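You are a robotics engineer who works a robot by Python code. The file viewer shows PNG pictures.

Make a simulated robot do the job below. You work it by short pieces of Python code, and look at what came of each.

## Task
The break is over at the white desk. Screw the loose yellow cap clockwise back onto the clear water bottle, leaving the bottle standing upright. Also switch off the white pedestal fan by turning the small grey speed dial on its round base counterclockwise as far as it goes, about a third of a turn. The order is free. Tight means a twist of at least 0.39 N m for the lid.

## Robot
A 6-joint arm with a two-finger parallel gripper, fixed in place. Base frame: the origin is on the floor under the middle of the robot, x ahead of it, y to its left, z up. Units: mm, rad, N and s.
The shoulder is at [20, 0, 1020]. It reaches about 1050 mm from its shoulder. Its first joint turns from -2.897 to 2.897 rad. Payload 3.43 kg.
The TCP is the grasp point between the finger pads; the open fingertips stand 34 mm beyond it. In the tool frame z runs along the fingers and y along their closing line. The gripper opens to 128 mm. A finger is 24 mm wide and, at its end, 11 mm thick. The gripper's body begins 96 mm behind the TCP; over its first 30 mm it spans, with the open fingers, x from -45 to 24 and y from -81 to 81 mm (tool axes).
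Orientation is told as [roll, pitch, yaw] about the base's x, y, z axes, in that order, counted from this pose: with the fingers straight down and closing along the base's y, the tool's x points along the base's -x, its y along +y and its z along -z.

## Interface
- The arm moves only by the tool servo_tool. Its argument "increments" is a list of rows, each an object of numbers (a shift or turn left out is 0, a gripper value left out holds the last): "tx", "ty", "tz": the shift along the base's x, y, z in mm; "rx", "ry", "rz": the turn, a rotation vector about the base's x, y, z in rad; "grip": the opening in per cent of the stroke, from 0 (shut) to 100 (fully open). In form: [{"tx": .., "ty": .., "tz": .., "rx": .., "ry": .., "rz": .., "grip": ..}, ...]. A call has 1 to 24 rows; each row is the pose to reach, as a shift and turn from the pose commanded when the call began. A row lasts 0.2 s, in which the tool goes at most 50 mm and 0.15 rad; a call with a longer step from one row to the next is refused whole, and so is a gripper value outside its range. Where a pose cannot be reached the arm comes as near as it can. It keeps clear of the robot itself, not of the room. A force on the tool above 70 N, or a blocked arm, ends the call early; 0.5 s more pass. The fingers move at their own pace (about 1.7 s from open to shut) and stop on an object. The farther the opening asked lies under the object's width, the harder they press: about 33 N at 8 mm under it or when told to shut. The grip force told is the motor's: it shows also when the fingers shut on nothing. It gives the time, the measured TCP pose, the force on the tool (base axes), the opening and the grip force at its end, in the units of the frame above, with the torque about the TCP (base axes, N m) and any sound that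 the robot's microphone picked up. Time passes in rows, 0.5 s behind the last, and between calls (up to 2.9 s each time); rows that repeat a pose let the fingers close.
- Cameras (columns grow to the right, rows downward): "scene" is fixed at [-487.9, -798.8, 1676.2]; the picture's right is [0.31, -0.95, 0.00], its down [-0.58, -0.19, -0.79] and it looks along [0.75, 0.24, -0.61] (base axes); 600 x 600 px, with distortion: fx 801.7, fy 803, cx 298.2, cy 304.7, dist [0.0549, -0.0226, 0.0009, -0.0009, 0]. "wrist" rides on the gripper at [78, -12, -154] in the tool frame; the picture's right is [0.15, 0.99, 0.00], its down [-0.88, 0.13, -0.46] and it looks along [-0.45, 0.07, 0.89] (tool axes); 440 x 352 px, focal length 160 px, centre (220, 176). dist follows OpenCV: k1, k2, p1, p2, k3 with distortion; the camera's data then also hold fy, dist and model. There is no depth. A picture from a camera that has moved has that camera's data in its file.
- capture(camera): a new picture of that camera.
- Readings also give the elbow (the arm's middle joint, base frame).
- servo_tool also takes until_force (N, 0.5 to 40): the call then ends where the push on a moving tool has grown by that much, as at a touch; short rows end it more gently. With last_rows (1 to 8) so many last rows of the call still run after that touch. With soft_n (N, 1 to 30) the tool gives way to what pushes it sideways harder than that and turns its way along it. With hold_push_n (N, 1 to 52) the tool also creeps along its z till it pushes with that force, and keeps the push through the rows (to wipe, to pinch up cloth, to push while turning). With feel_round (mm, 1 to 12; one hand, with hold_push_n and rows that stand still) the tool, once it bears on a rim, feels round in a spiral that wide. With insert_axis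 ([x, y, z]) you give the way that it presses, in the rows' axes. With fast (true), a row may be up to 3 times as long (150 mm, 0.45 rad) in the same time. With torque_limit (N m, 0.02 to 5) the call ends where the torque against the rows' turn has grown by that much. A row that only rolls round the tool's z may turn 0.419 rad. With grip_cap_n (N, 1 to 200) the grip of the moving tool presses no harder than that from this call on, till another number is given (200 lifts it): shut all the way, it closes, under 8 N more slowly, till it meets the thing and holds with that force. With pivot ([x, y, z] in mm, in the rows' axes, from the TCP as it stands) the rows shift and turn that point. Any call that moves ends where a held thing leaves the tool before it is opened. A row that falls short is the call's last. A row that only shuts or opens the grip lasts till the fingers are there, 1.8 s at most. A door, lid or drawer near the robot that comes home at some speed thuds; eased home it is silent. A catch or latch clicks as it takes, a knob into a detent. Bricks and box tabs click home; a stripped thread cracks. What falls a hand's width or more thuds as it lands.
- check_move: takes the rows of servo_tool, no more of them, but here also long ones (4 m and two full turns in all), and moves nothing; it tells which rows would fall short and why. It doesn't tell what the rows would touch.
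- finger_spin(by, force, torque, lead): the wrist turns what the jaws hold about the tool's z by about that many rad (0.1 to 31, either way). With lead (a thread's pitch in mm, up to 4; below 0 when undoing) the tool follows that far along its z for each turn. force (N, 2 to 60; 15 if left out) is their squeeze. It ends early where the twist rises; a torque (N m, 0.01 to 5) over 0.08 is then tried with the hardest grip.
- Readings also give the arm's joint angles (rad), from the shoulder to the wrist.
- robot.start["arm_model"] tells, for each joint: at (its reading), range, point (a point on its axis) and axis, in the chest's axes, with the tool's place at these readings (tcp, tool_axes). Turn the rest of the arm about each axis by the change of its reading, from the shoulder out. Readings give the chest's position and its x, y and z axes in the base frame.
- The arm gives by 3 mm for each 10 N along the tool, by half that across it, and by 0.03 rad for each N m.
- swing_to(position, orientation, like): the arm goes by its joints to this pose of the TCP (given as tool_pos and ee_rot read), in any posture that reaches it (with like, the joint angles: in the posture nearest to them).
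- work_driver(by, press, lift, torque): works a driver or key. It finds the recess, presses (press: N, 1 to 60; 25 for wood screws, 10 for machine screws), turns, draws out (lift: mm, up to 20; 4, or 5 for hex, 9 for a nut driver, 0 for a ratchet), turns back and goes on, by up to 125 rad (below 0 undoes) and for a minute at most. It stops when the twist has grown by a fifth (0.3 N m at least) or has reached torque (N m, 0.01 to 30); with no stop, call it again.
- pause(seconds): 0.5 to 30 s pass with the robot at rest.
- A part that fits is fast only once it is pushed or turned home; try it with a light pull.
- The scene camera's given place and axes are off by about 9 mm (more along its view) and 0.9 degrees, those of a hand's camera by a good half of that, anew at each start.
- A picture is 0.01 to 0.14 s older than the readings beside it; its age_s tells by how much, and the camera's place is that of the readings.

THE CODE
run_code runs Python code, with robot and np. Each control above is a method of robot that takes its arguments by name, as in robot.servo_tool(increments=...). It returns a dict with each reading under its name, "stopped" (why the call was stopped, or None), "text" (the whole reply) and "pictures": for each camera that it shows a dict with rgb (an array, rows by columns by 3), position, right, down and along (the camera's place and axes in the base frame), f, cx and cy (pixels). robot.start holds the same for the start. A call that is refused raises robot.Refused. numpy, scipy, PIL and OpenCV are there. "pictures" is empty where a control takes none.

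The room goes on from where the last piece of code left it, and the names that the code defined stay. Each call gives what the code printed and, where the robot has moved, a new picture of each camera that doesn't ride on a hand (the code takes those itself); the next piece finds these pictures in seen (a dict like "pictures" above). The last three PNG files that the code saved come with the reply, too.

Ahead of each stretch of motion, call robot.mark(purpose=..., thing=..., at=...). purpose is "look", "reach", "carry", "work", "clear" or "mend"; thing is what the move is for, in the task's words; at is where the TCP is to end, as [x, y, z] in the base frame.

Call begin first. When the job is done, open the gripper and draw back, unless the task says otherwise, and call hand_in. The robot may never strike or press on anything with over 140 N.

Request:
begin()

```text
The code runs in /workdir/runs/start0.
time: 0.0
tool_pos: [361.4, -357.3, 1095.2]
ee_rot: [0.001, -0.001, 0.001]
contact_force: [0.4, 0.1, -0.1]
ft_torque: [0.01, -0.02, 0.03]
finger_gap: 127.7
finger_force: 0.0
joint angles: [0.808, 0.14, 0.0, 1.684, 0.0, 1.318, -0.808]
elbow: [86.3, -70.9, 1410.9]
chest position: [0.2, 0.4, 1018.6]
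chest axes: [[1.0, 0.0, -0.0002], [0.0, 1.0, 0.0], [0.0002, 0.0, 1.0]]
at 0 s; pictures: scene
```

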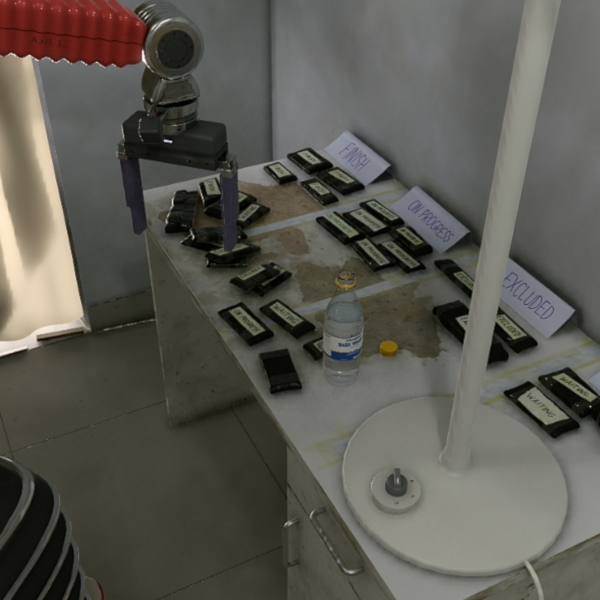

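```python
from PIL import Image
import cv2, json
s=robot.start
print({k:v for k,v in s.items() if k not in('pictures',)})
for k,p in s['pictures'].items(): print(k,{a:b for a,b in p.items() if a!='rgb'})
sc=s['pictures']['scene']
w=robot.capture(camera='wrist')
print(w['text'])
wp=w['pictures']['wrist']
print({a:b for a,b in wp.items() if a!='rgb'})
Image.fromarray(wp['rgb']).resize((1320,1056),Image.LANCZOS).save('w.png')
im=Image.fromarray(sc['rgb'])
im.crop((290,250,440,400)).resize((1050,1050),Image.BICUBIC).save('a.png')
im.crop((340,430,460,550)).resize((960,960),Image.BICUBIC).save('b.png')
```

```text
{'stopped': None, 'text': 'time: 0.0\ntool_pos: [361.4, -357.3, 1095.2]\nee_rot: [0.001, -0.001, 0.001]\ncontact_force: [0.4, 0.1, -0.1]\nft_torque: [0.01, -0.02, 0.03]\nfinger_gap: 127.7\nfinger_force: 0.0\njoint angles: [0.808, 0.14, 0.0, 1.684, 0.0, 1.318, -0.808]\nelbow: [86.3, -70.9, 1410.9]\nchest position: [0.2, 0.4, 1018.6]\nchest axes: [[1.0, 0.0, -0.0002], [0.0, 1.0, 0.0], [0.0002, 0.0, 1.0]]', 'time': 0.0, 'tool_pos': [361.4, -357.3, 1095.2], 'ee_rot': [0.001, -0.001, 0.001], 'contact_force': [0.4, 0.1, -0.1], 'ft_torque': [0.01, -0.02, 0.03], 'finger_gap': 127.7, 'finger_force': 0.0, 'joint angles': [0.808, 0.14, 0.0, 1.684, 0.0, 1.318, -0.808], 'elbow': [86.3, -70.9, 1410.9], 'chest position': [0.2, 0.4, 1018.6], 'chest axes': [[1.0, 0.0, -0.0002], [0.0, 1.0, 0.0], [0.0002, 0.0, 1.0]], 'arm_model': {'at': [0.80809, 0.1398, 0.0, 1.68459, -0.00017, 1.3172, -0.80809], 'range': [[-2.86234, 2.86234], [-1.46608, 2.05949], [0.0, 0.0], [0.03491, 2.56563], [-2.86234, 2.86234], [-2.00713, 2.00713], [-3.00197, 3.00197]], 'point': [[19.8, 0.0, -173.5], [19.8, 0.0, 1.5], [31.3, -12.0, 119.8], [85.5, -68.8, 390.4], [178.4, -166.0, 397.0], [361.0, -357.1, 328.5], [361.0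, -357.2, 258.5]], 'axis': [[0.0002, 0.0, -1.0], [0.723, 0.6908, 0.0001], [0.0, 0.0, 0.0], [0.723, 0.6908, 0.0001], [0.6688, -0.6999, -0.2508], [0.723, 0.6909, 0.0], [0.0002, -0.0001, -1.0]], 'slides': [False, False, False, False, False, False, False], 'tcp': [361.0, -357.2, 77.5], 'tool_axes': [[-1.0, 0.0, -0.0002], [0.0, 1.0, -0.0001], [0.0002, -0.0001, -1.0]]}}
scene {'position': array([-487.9, -798.8, 1676.2]), 'right': array([ 0.3072, -0.9516,  0.    ]), 'down': array([-0.5821, -0.1879, -0.7911]), 'along': array([ 0.7529,  0.2431, -0.6116]), 'f': 801.7, 'cx': 298.2, 'cy': 304.7, 'fy': 803.0, 'dist': array([ 0.0549, -0.0226,  0.0009, -0.0009,  0.    ]), 'model': 'radial', 'age_s': 0.014}
wrist {'position': array([ 284. , -368.6, 1247.6]), 'right': array([-0.1458,  0.9893, -0.0011]), 'down': array([0.8806, 0.1303, 0.4556]), 'along': array([ 0.4509,  0.0655, -0.8901]), 'f': 160.2, 'cx': 220.0, 'cy': 176.0, 'age_s': 0.037}
taken
{'position': array([ 284.3, -368.6, 1247.5]), 'right': array([-0.1458,  0.9893, -0.0011]), 'down': array([0.8807, 0.1303, 0.4554]), 'along': array([ 0.4507,  0.0655, -0.8902]), 'f': 160.2, 'cx': 220.0, 'cy': 176.0, 'age_s': 0.031}
at 2 s; pictures: w.png, a.png, b.png
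```

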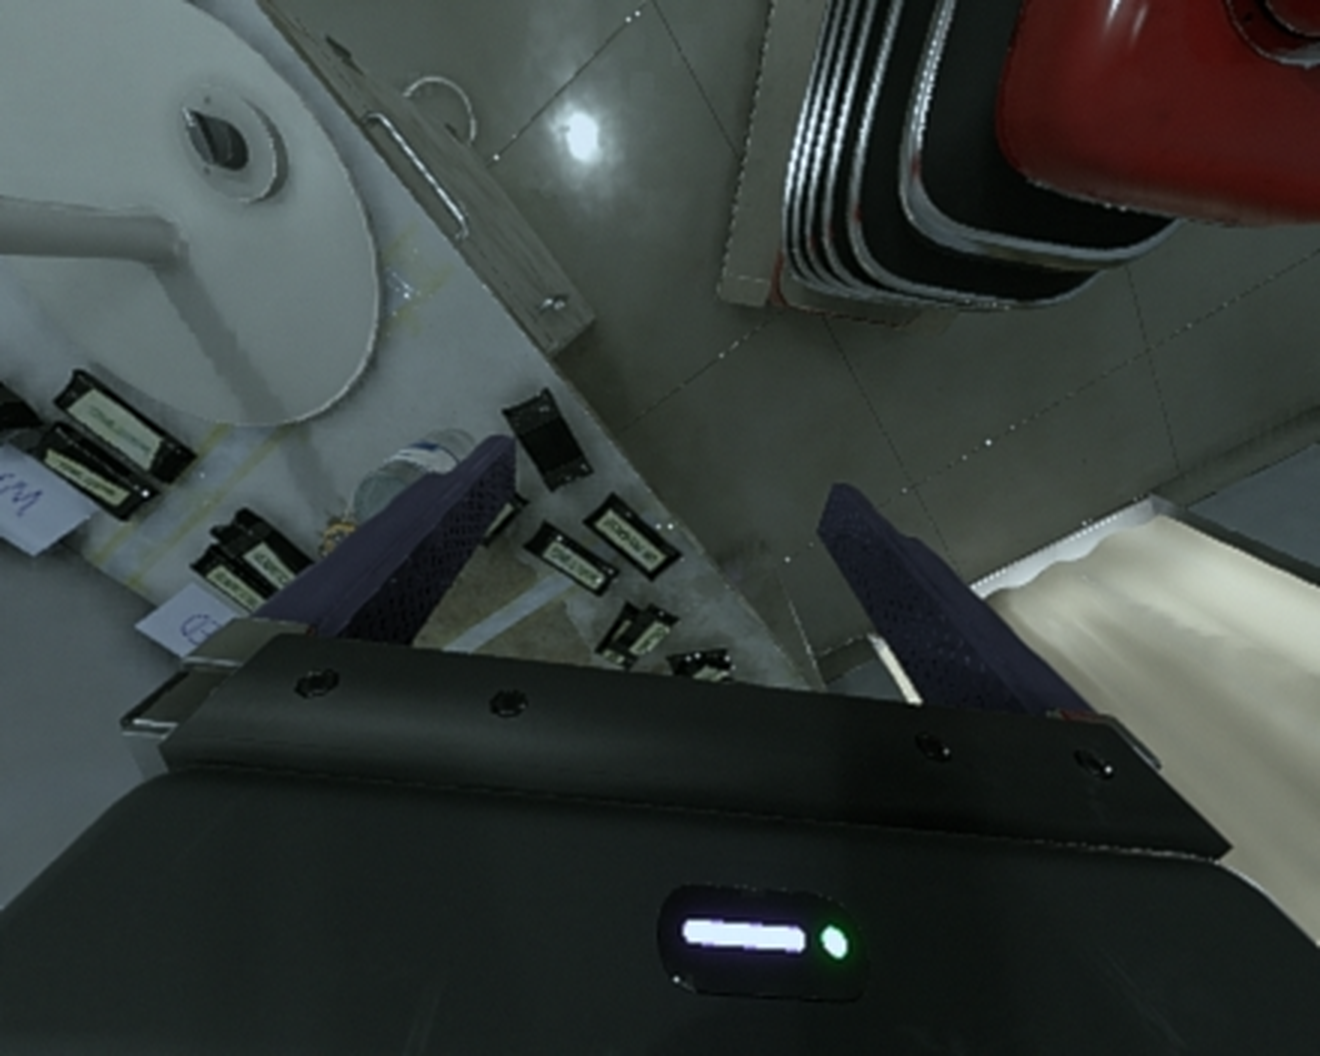

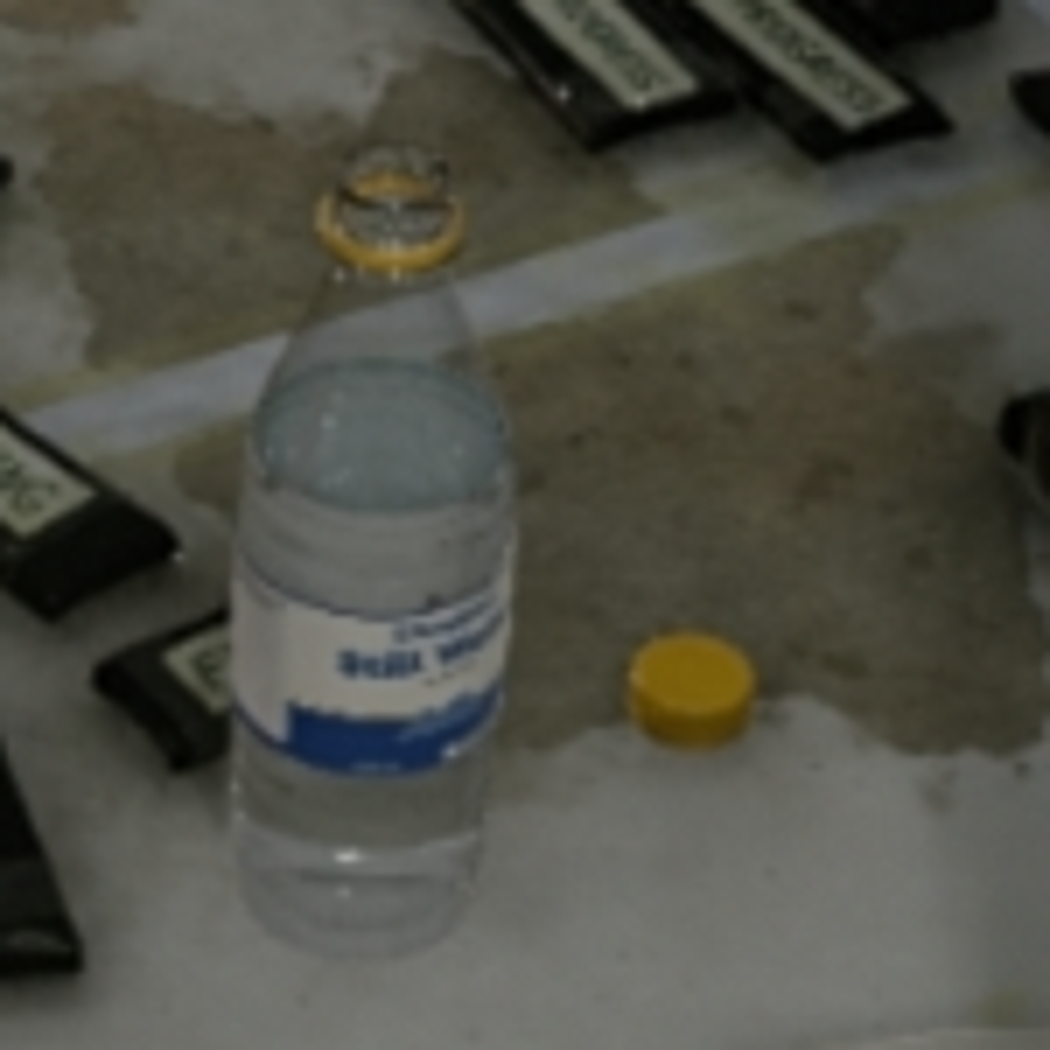

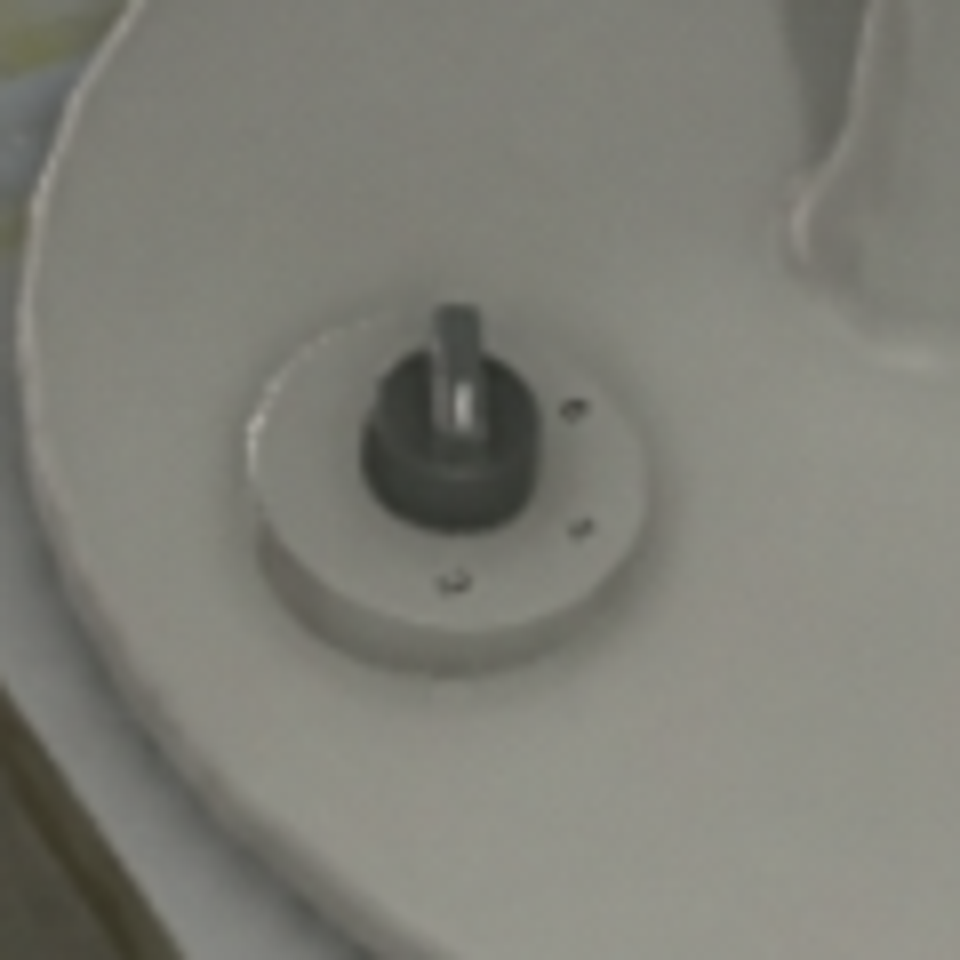

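```python
from scipy.spatial.transform import Rotation as Rot
from scipy.optimize import least_squares
def grab(cam,n=4):
    ps=[robot.capture(camera=cam)['pictures'][cam] for i in range(n)]
    p=dict(ps[-1]); p['rgb']=np.mean([q['rgb'].astype(float) for q in ps],0)
    for k in('position','right','down','along'): p[k]=np.mean([q[k] for q in ps],0)
    return p
def K(p): return np.array([[p['f'],0,p['cx']],[0,p.get('fy',p['f']),p['cy']],[0,0,1.]])
def Rm(p):
    R=np.array([p['right'],p['down'],p['along']]); u,_,v=np.linalg.svd(R); return u@v
def ray(p,uv):
    n=cv2.undistortPoints(np.array([[uv]],float),K(p),np.array(p.get('dist',np.zeros(5)),float))[0,0]
    d=Rm(p).T@np.array([n[0],n[1],1]); return np.array(p['position'],float),d/np.linalg.norm(d)
def proj(p,X):
    X=np.atleast_2d(np.array(X,float)); c=(X-p['position'])@Rm(p).T
    return cv2.projectPoints(c,np.zeros(3),np.zeros(3),K(p),np.array(p.get('dist',np.zeros(5)),float))[0][:,0]
def onz(p,uv,z):
    o,d=ray(p,uv); return o+d*(z-o[2])/d[2]
def tri(obs):
    A=np.zeros((3,3));b=np.zeros(3);rs=[ray(p,uv) for p,uv in obs]
    for o,d in rs:
        M=np.eye(3)-np.outer(d,d);A+=M;b+=M@o
    X=np.linalg.solve(A,b)
    return X.round(1),[round(float(np.linalg.norm(np.cross(X-o,d))),1) for o,d in rs]
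def crop(p,box,s,name,gain=1.0,pts=None,grid=10):
    x0,y0,x1,y1=box
    a=np.clip(np.asarray(p['rgb'],float)[y0:y1,x0:x1]*gain,0,255).astype(np.uint8)
    a=cv2.resize(a,None,fx=s,fy=s,interpolation=cv2.INTER_CUBIC)
    if grid:
        for x in range((x0//grid+1)*grid,x1,grid):
            X=int((x-x0+.5)*s); cv2.line(a,(X,0),(X,8),(255,255,0),1); cv2.putText(a,str(x),(X-12,20),0,.4,(255,255,0),1)
        for y in range((y0//grid+1)*grid,y1,grid):
            Y=int((y-y0+.5)*s); cv2.line(a,(0,Y),(8,Y),(255,255,0),1); cv2.putText(a,str(y),(10,Y+4),0,.4,(255,255,0),1)
    if pts is not None:
        for u,v in pts: cv2.circle(a,(int(round((u-x0+.5)*s)),int(round((v-y0+.5)*s))),1,(255,0,0),-1)
    Image.fromarray(a).save(name)
S0=grab('scene',6); W0=grab('wrist',6)
crop(S0,(200,230,560,450),4,'a.png',1.5,grid=20)
crop(W0,(0,100,250,240),6,'w.png',1.7,grid=20)
crop(W0,(0,0,200,120),7,'b.png',1.7,grid=20)
print(tri([(S0,(397,476)),(W0,(66,45))]))
print(tri([(S0,(345.3,281)),(W0,(113,178))]))
```

```text
(array([ 241.3, -703.8,  822.4]), [1.0, 1.0])
(array([ 468.5, -563.7,  959.9]), [2.2, 2.2])
at 10 s; pictures: a.png, w.png, b.png
```

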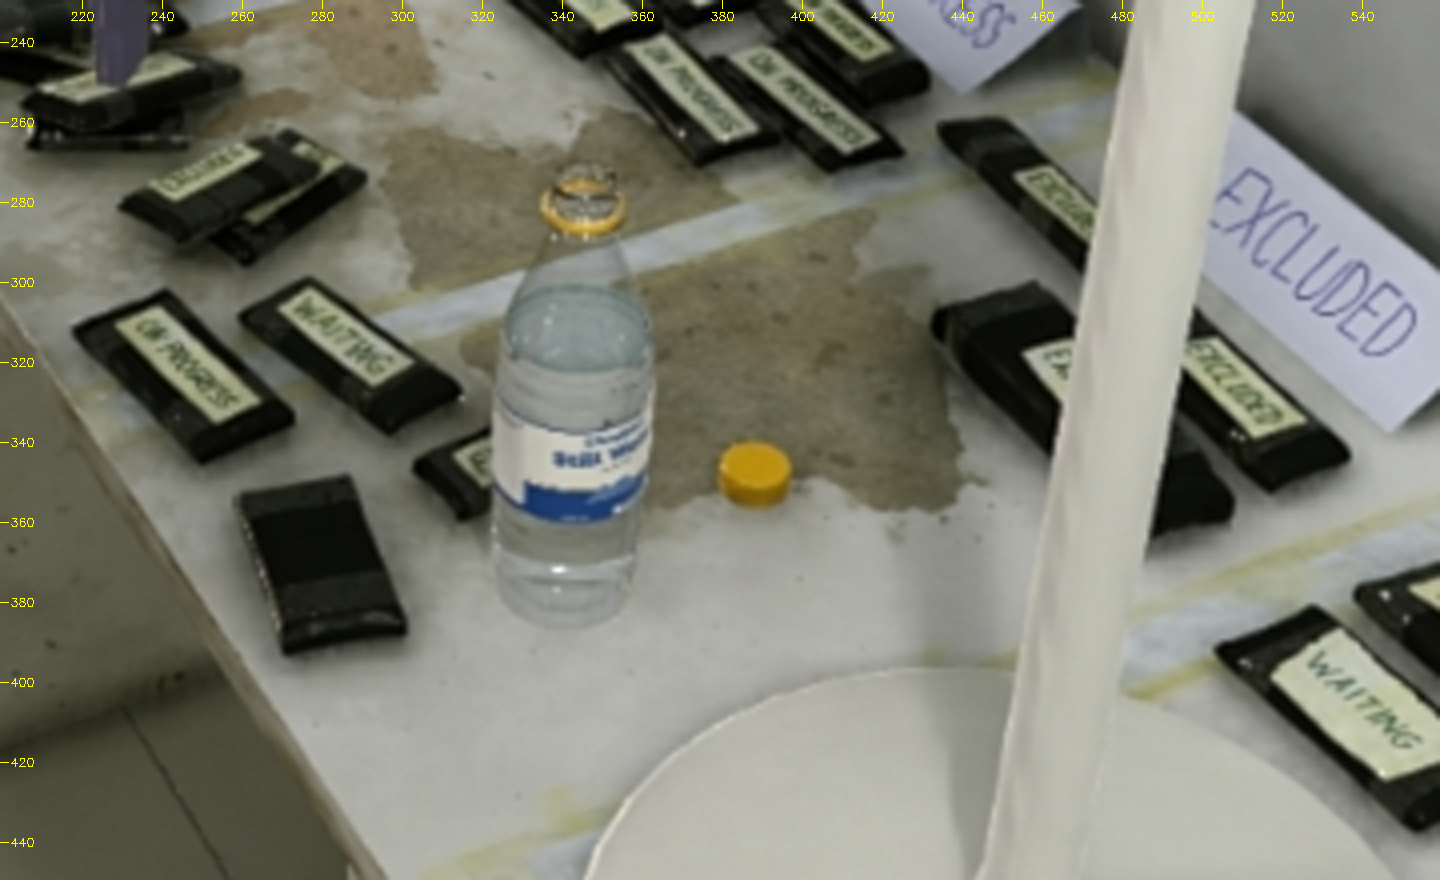

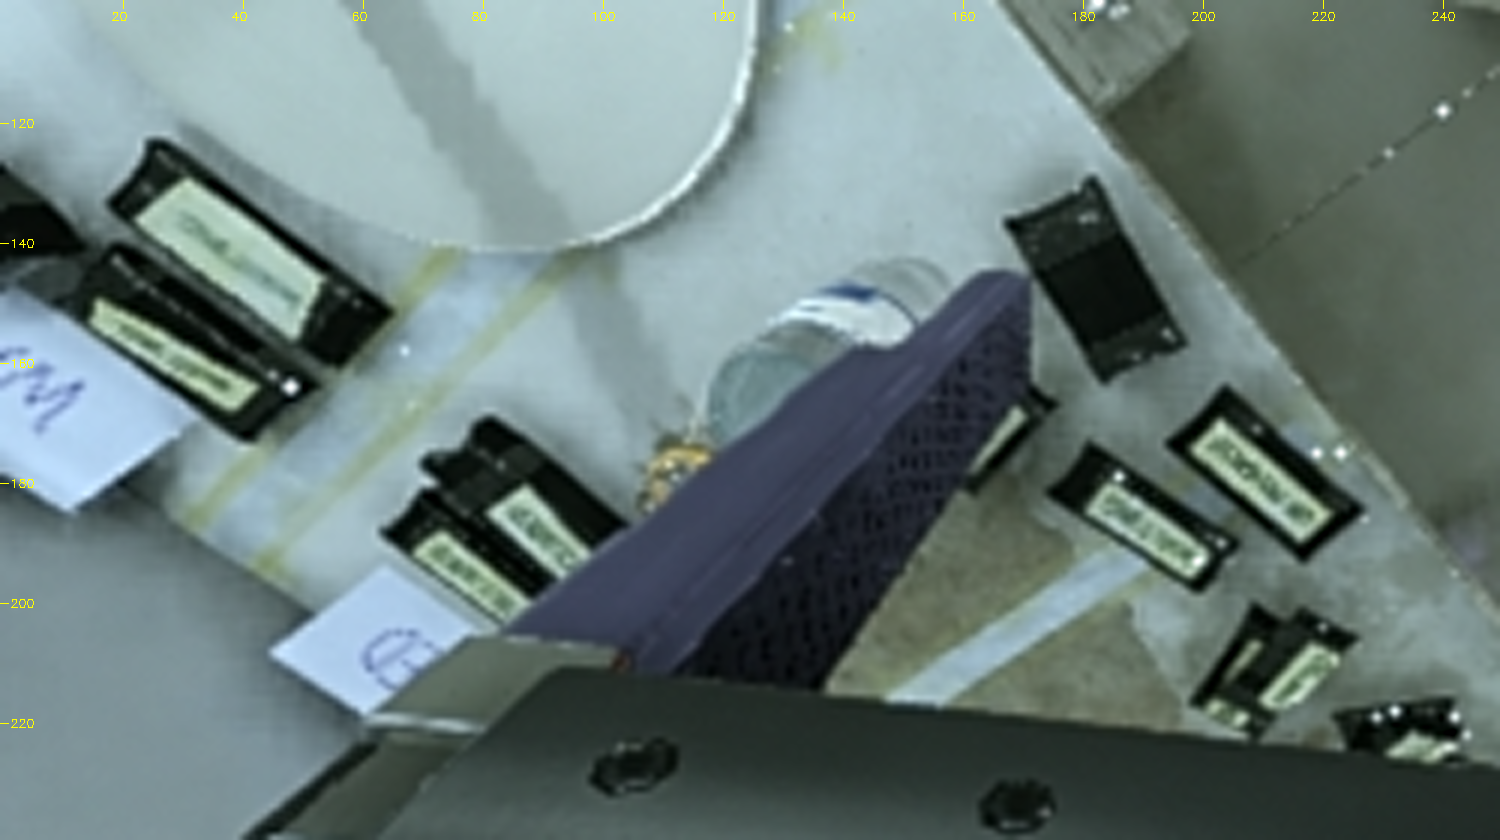

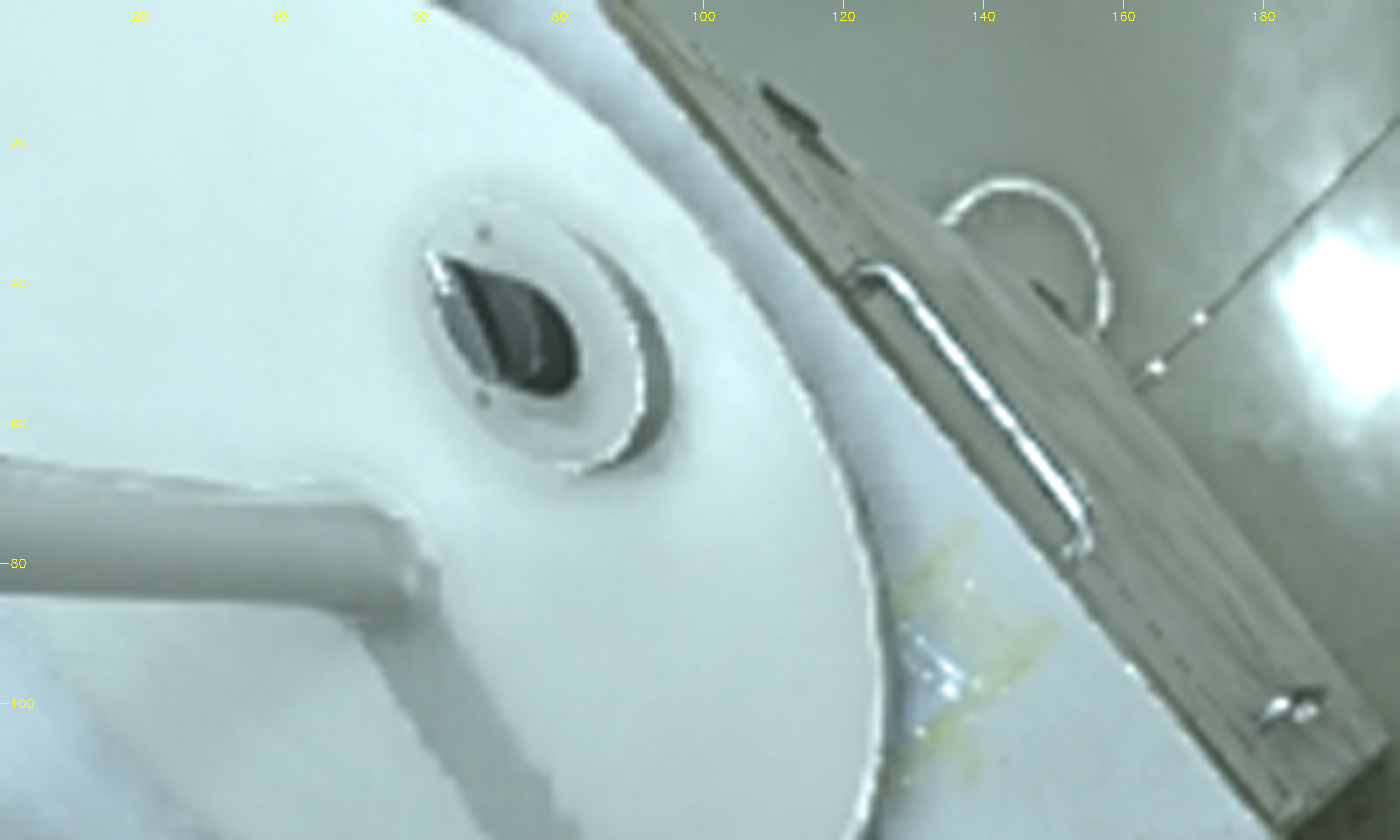

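```python
sc_=lambda X,Y:(200+X/4-.5,230+Y/4-.5)
wr_=lambda X,Y:(X/6-.5,100+Y/6-.5)
prs=[((236,495),(1185,343)),((350,477),(1105,382)),((407,632),(1005,221)),((284,655),(1095,177)),
((73,331),(1363,510)),((166,290),(1305,560)),((295,420),(1168,442)),((203,463),(1226,386)),
((239,316),(1238,545)),((310,278),(1203,591)),((462,392),(1048,492)),((390,434),(1092,442)),
((1215,650),(392,312)),((1315,605),(338,367)),((1420,830),(155,140)),((1390,432),(385,566)),((1350,457),(382,532)),((413,465),(1055,403))]
for a,b in prs: print(tri([(S0,sc_(*a)),(W0,wr_(*b))]))
for z in(750,760,770): print(z,'cap',onz(S0,(388.4,346),z+14),'bottle',onz(S0,(341,374),z),'pole',onz(S0,(456,461),z+35))
for uv in[(138,233),(229,250)]: print(onz(S0,uv,1061))
print(proj(S0,[[361.4,-357.3+69,1061],[361.4,-357.3-69,1061]]))
crop(S0,(90,100,270,280),6,'a.png',2.0,grid=20)
crop(S0,(300,0,600,600),2,'b.png',1.5,grid=50)
```

```text
(array([ 468.3, -416.7,  776.4]), [2.7, 2.7])
(array([ 498.5, -457.6,  772. ]), [2.8, 2.8])
(array([ 419.3, -510. ,  769. ]), [1.3, 1.3])
(array([ 391.2, -466.6,  769.2]), [1.4, 1.4])
(array([ 552.9, -308. ,  775.9]), [1.6, 1.6])
(array([ 591.9, -336.8,  776.6]), [3.0, 3.0])
(array([ 530.2, -421.7,  769.7]), [2.5, 2.5])
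(array([ 491.9, -393.1,  769.1]), [2.1, 2.1])
(array([ 587.6, -375.4,  774.6]), [1.6, 1.6])
(array([ 628.1, -394.1,  769.8]), [3.5, 3.5])
(array([ 571.9, -486.5,  769.4]), [2.0, 2.0])
(array([ 537.9, -463.6,  766.5]), [2.1, 2.1])
(array([ 512.7, -824.7,  768.1]), [0.2, 0.2])
(array([ 548.3, -860.1,  770.8]), [0.4, 0.4])
(array([ 437.6, -909.6,  769.5]), [1.1, 1.1])
(array([ 685.1, -882.3,  760.6]), [0.4, 0.4])
(array([ 652.1, -866.6,  769.6]), [1.2, 1.2])
(array([ 513. , -482.5,  774.1]), [1.7, 1.7])
750 cap [ 571.44638788 -622.02252155  764.        ] bottle [ 491.70934687 -558.91775672  750.        ] pole [ 327.99427719 -775.462764    785.        ]
760 cap [ 559.83329439 -623.96044611  774.        ] bottle [ 481.13269662 -561.50771832  760.        ] pole [ 318.83926959 -775.72462706  795.        ]
770 cap [ 548.2202009  -625.89837067  784.        ] bottle [ 470.55604636 -564.09767991  770.        ] pole [ 309.68426199 -775.98649012  805.        ]
[ 357.35200814 -287.90419174 1061.        ]
[ 356.96940994 -426.07130256 1061.        ]
[[139.56271606 231.57561959]
 [230.35059138 248.32054508]]
at 10 s; pictures: a.png, b.png
```

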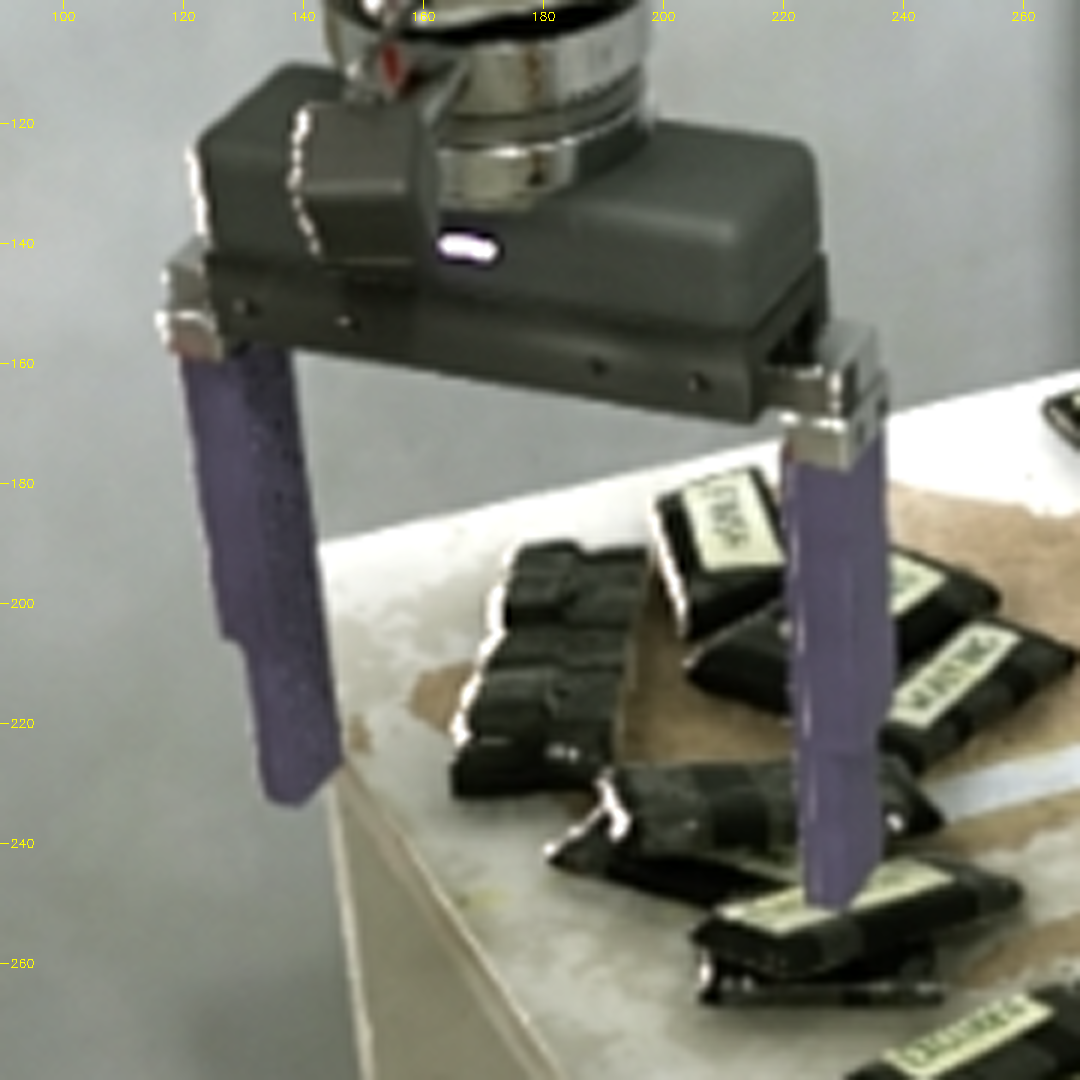

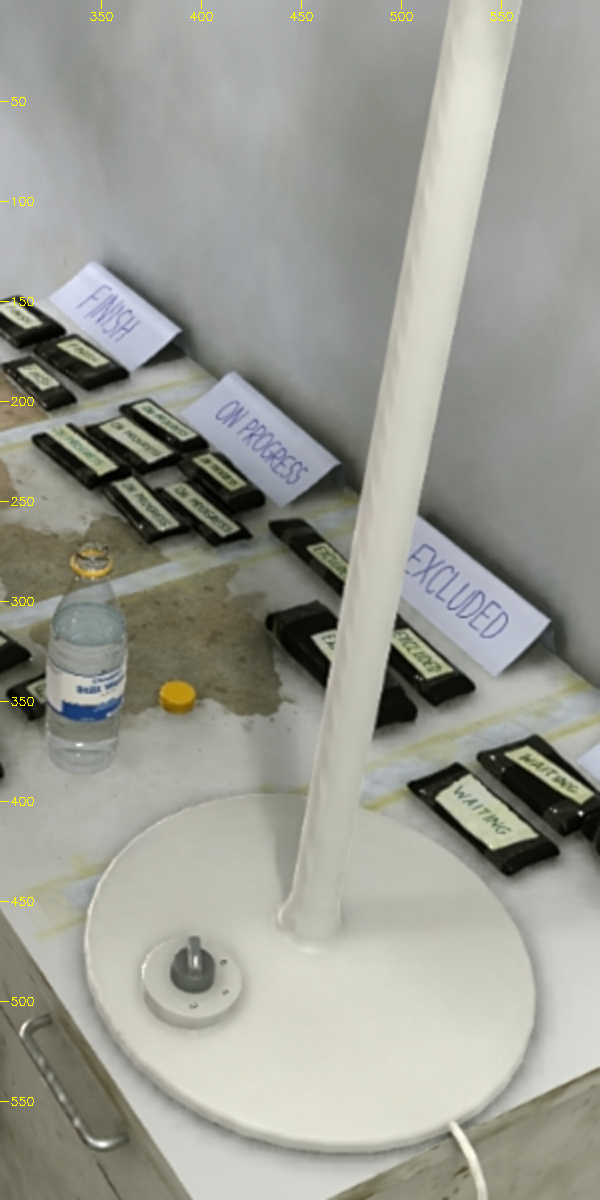

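```python
R0=np.diag([-1.,1,-1])
def Rtool(r): return Rot.from_euler('xyz',r['ee_rot']).as_matrix()@R0
last=robot.start
cmd={'p':np.array(last['tool_pos'],float),'yaw':0.0,'g':100.}
def show(r):
    print({k:r[k] for k in('time','tool_pos','ee_rot','contact_force','ft_torque','finger_gap','finger_force','joint angles','stopped') if k in r})
def prof(n,a=0.3):
    t=np.linspace(0,1,2001); v=np.minimum(1,np.minimum(t,1-t)/a); s=np.cumsum(v); s/=s[-1]
    return np.interp(np.arange(1,n+1)/n,t,s)
def rows_to(p,yaw=None,g=None,vmax=35,wmax=0.14,a=0.25,n=None):
    dp=np.array(p,float)-cmd['p']; dy=0 if yaw is None else yaw-cmd['yaw']
    if n is None: n=int(max(2,np.ceil(max(np.linalg.norm(dp)/vmax,abs(dy)/wmax)/(1-a))))
    rows=[]
    for s in prof(n,a):
        r=dict(tx=float(dp[0]*s),ty=float(dp[1]*s),tz=float(dp[2]*s),rz=float(dy*s))
        if g is not None: r['grip']=float(g)
        rows.append(r)
    return rows
def go(p,yaw=None,g=None,vmax=35,wmax=0.14,a=0.25,n=None,**kw):
    global last
    rows=rows_to(p,yaw,g,vmax,wmax,a,n)
    last=robot.servo_tool(increments=rows,**kw)
    if last['stopped']:
        print(last['text']); cmd['p']=np.array(last['tool_pos'],float)
    else:
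        cmd['p']=np.array(p,float)
        if yaw is not None: cmd['yaw']=yaw
        show(last)
    if g is not None: cmd['g']=g
    return last
views=[]
def snap(n=5):
    w=grab('wrist',n); w['tp']=np.array(last['tool_pos'],float); w['tR']=Rtool(last); w['gap']=last['finger_gap']
    s=grab('scene',n); s['tp']=w['tp']; s['tR']=w['tR']; s['gap']=w['gap']
    views.append((w,s)); return w,s
for q in(W0,S0): q['tp']=np.array(last['tool_pos'],float); q['tR']=Rtool(last); q['gap']=127.7
views.append((W0,S0))
print(robot.check_move(increments=[dict(tx=95,ty=-135,tz=-15,rz=1.03),dict(tx=196,ty=-267,tz=-55,rz=2.06),dict(tx=196,ty=-267,tz=-296,rz=2.06),dict(tx=196,ty=-267,tz=-70,rz=2.06),dict(tx=114,ty=-205,tz=-70,rz=2.06)])['text'])
robot.mark(purpose='reach',thing='yellow cap',at=[557,-624,800])
go([457,-492,1075],1.03,42)
W1,S1=snap()
crop(W1,(0,0,440,260),3,'w.png',1.5,grid=20)
```

```text
would fall short: row 2, 3, 4, 5 (row 2: the arm is stretched; short by 75.0 mm and 0.436 rad; another posture of the arm reaches the last pose)
{'time': 14.9, 'tool_pos': [458.0, -492.4, 1074.7], 'ee_rot': [-0.002, 0.0, 1.03], 'contact_force': [-0.1, -0.3, -0.1], 'ft_torque': [0.01, 0.02, 0.0], 'finger_gap': 53.3, 'finger_force': 0.0, 'joint angles': [0.845, 0.586, 0.0, 1.086, 0.002, 1.466, -1.874], 'stopped': None}
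at 20 s; pictures: scene, w.png
```

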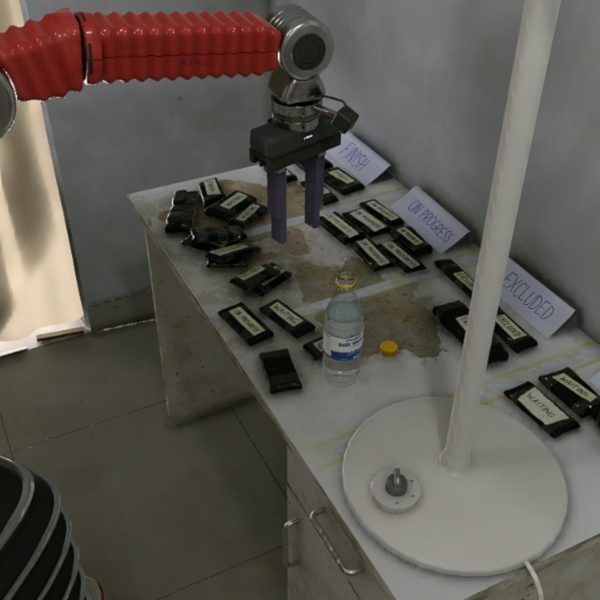

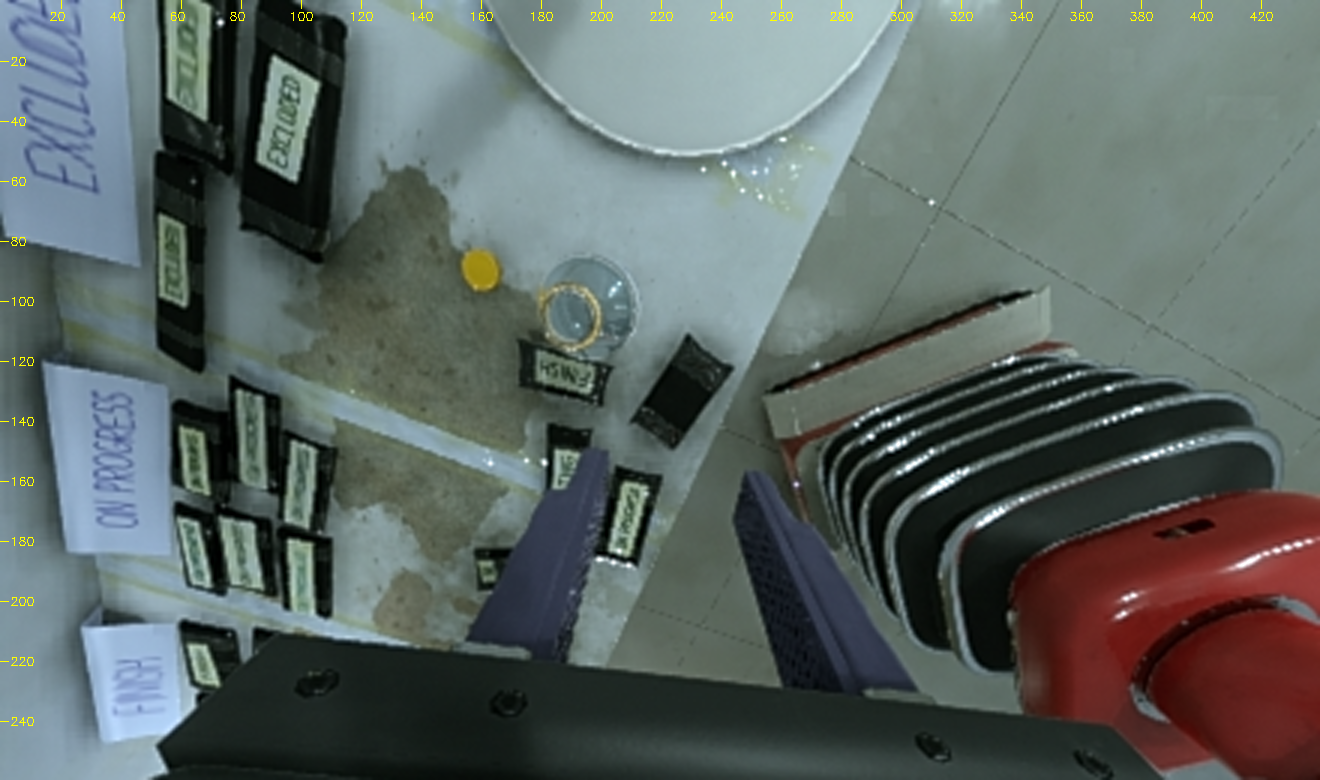

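```python
crop(W1,(140,70,270,190),9,'w.png',1.6,grid=10)
crop(S1,(230,80,380,260),6,'a.png',2.2,grid=10)
crop(S1,(310,260,410,395),8,'b.png',1.6,grid=10)
print(tri([(S1,(388.4,346)),(W1,(159.3,89.5))]))
print(tri([(S1,(345.3,281)),(W1,(189.3,105.3))]))
```

```text
(array([ 564.4, -627.5,  772.6]), [4.5, 4.5])
(array([ 478.8, -565.4,  955.4]), [2.9, 2.9])
at 20 s; pictures: w.png, a.png, b.png
```

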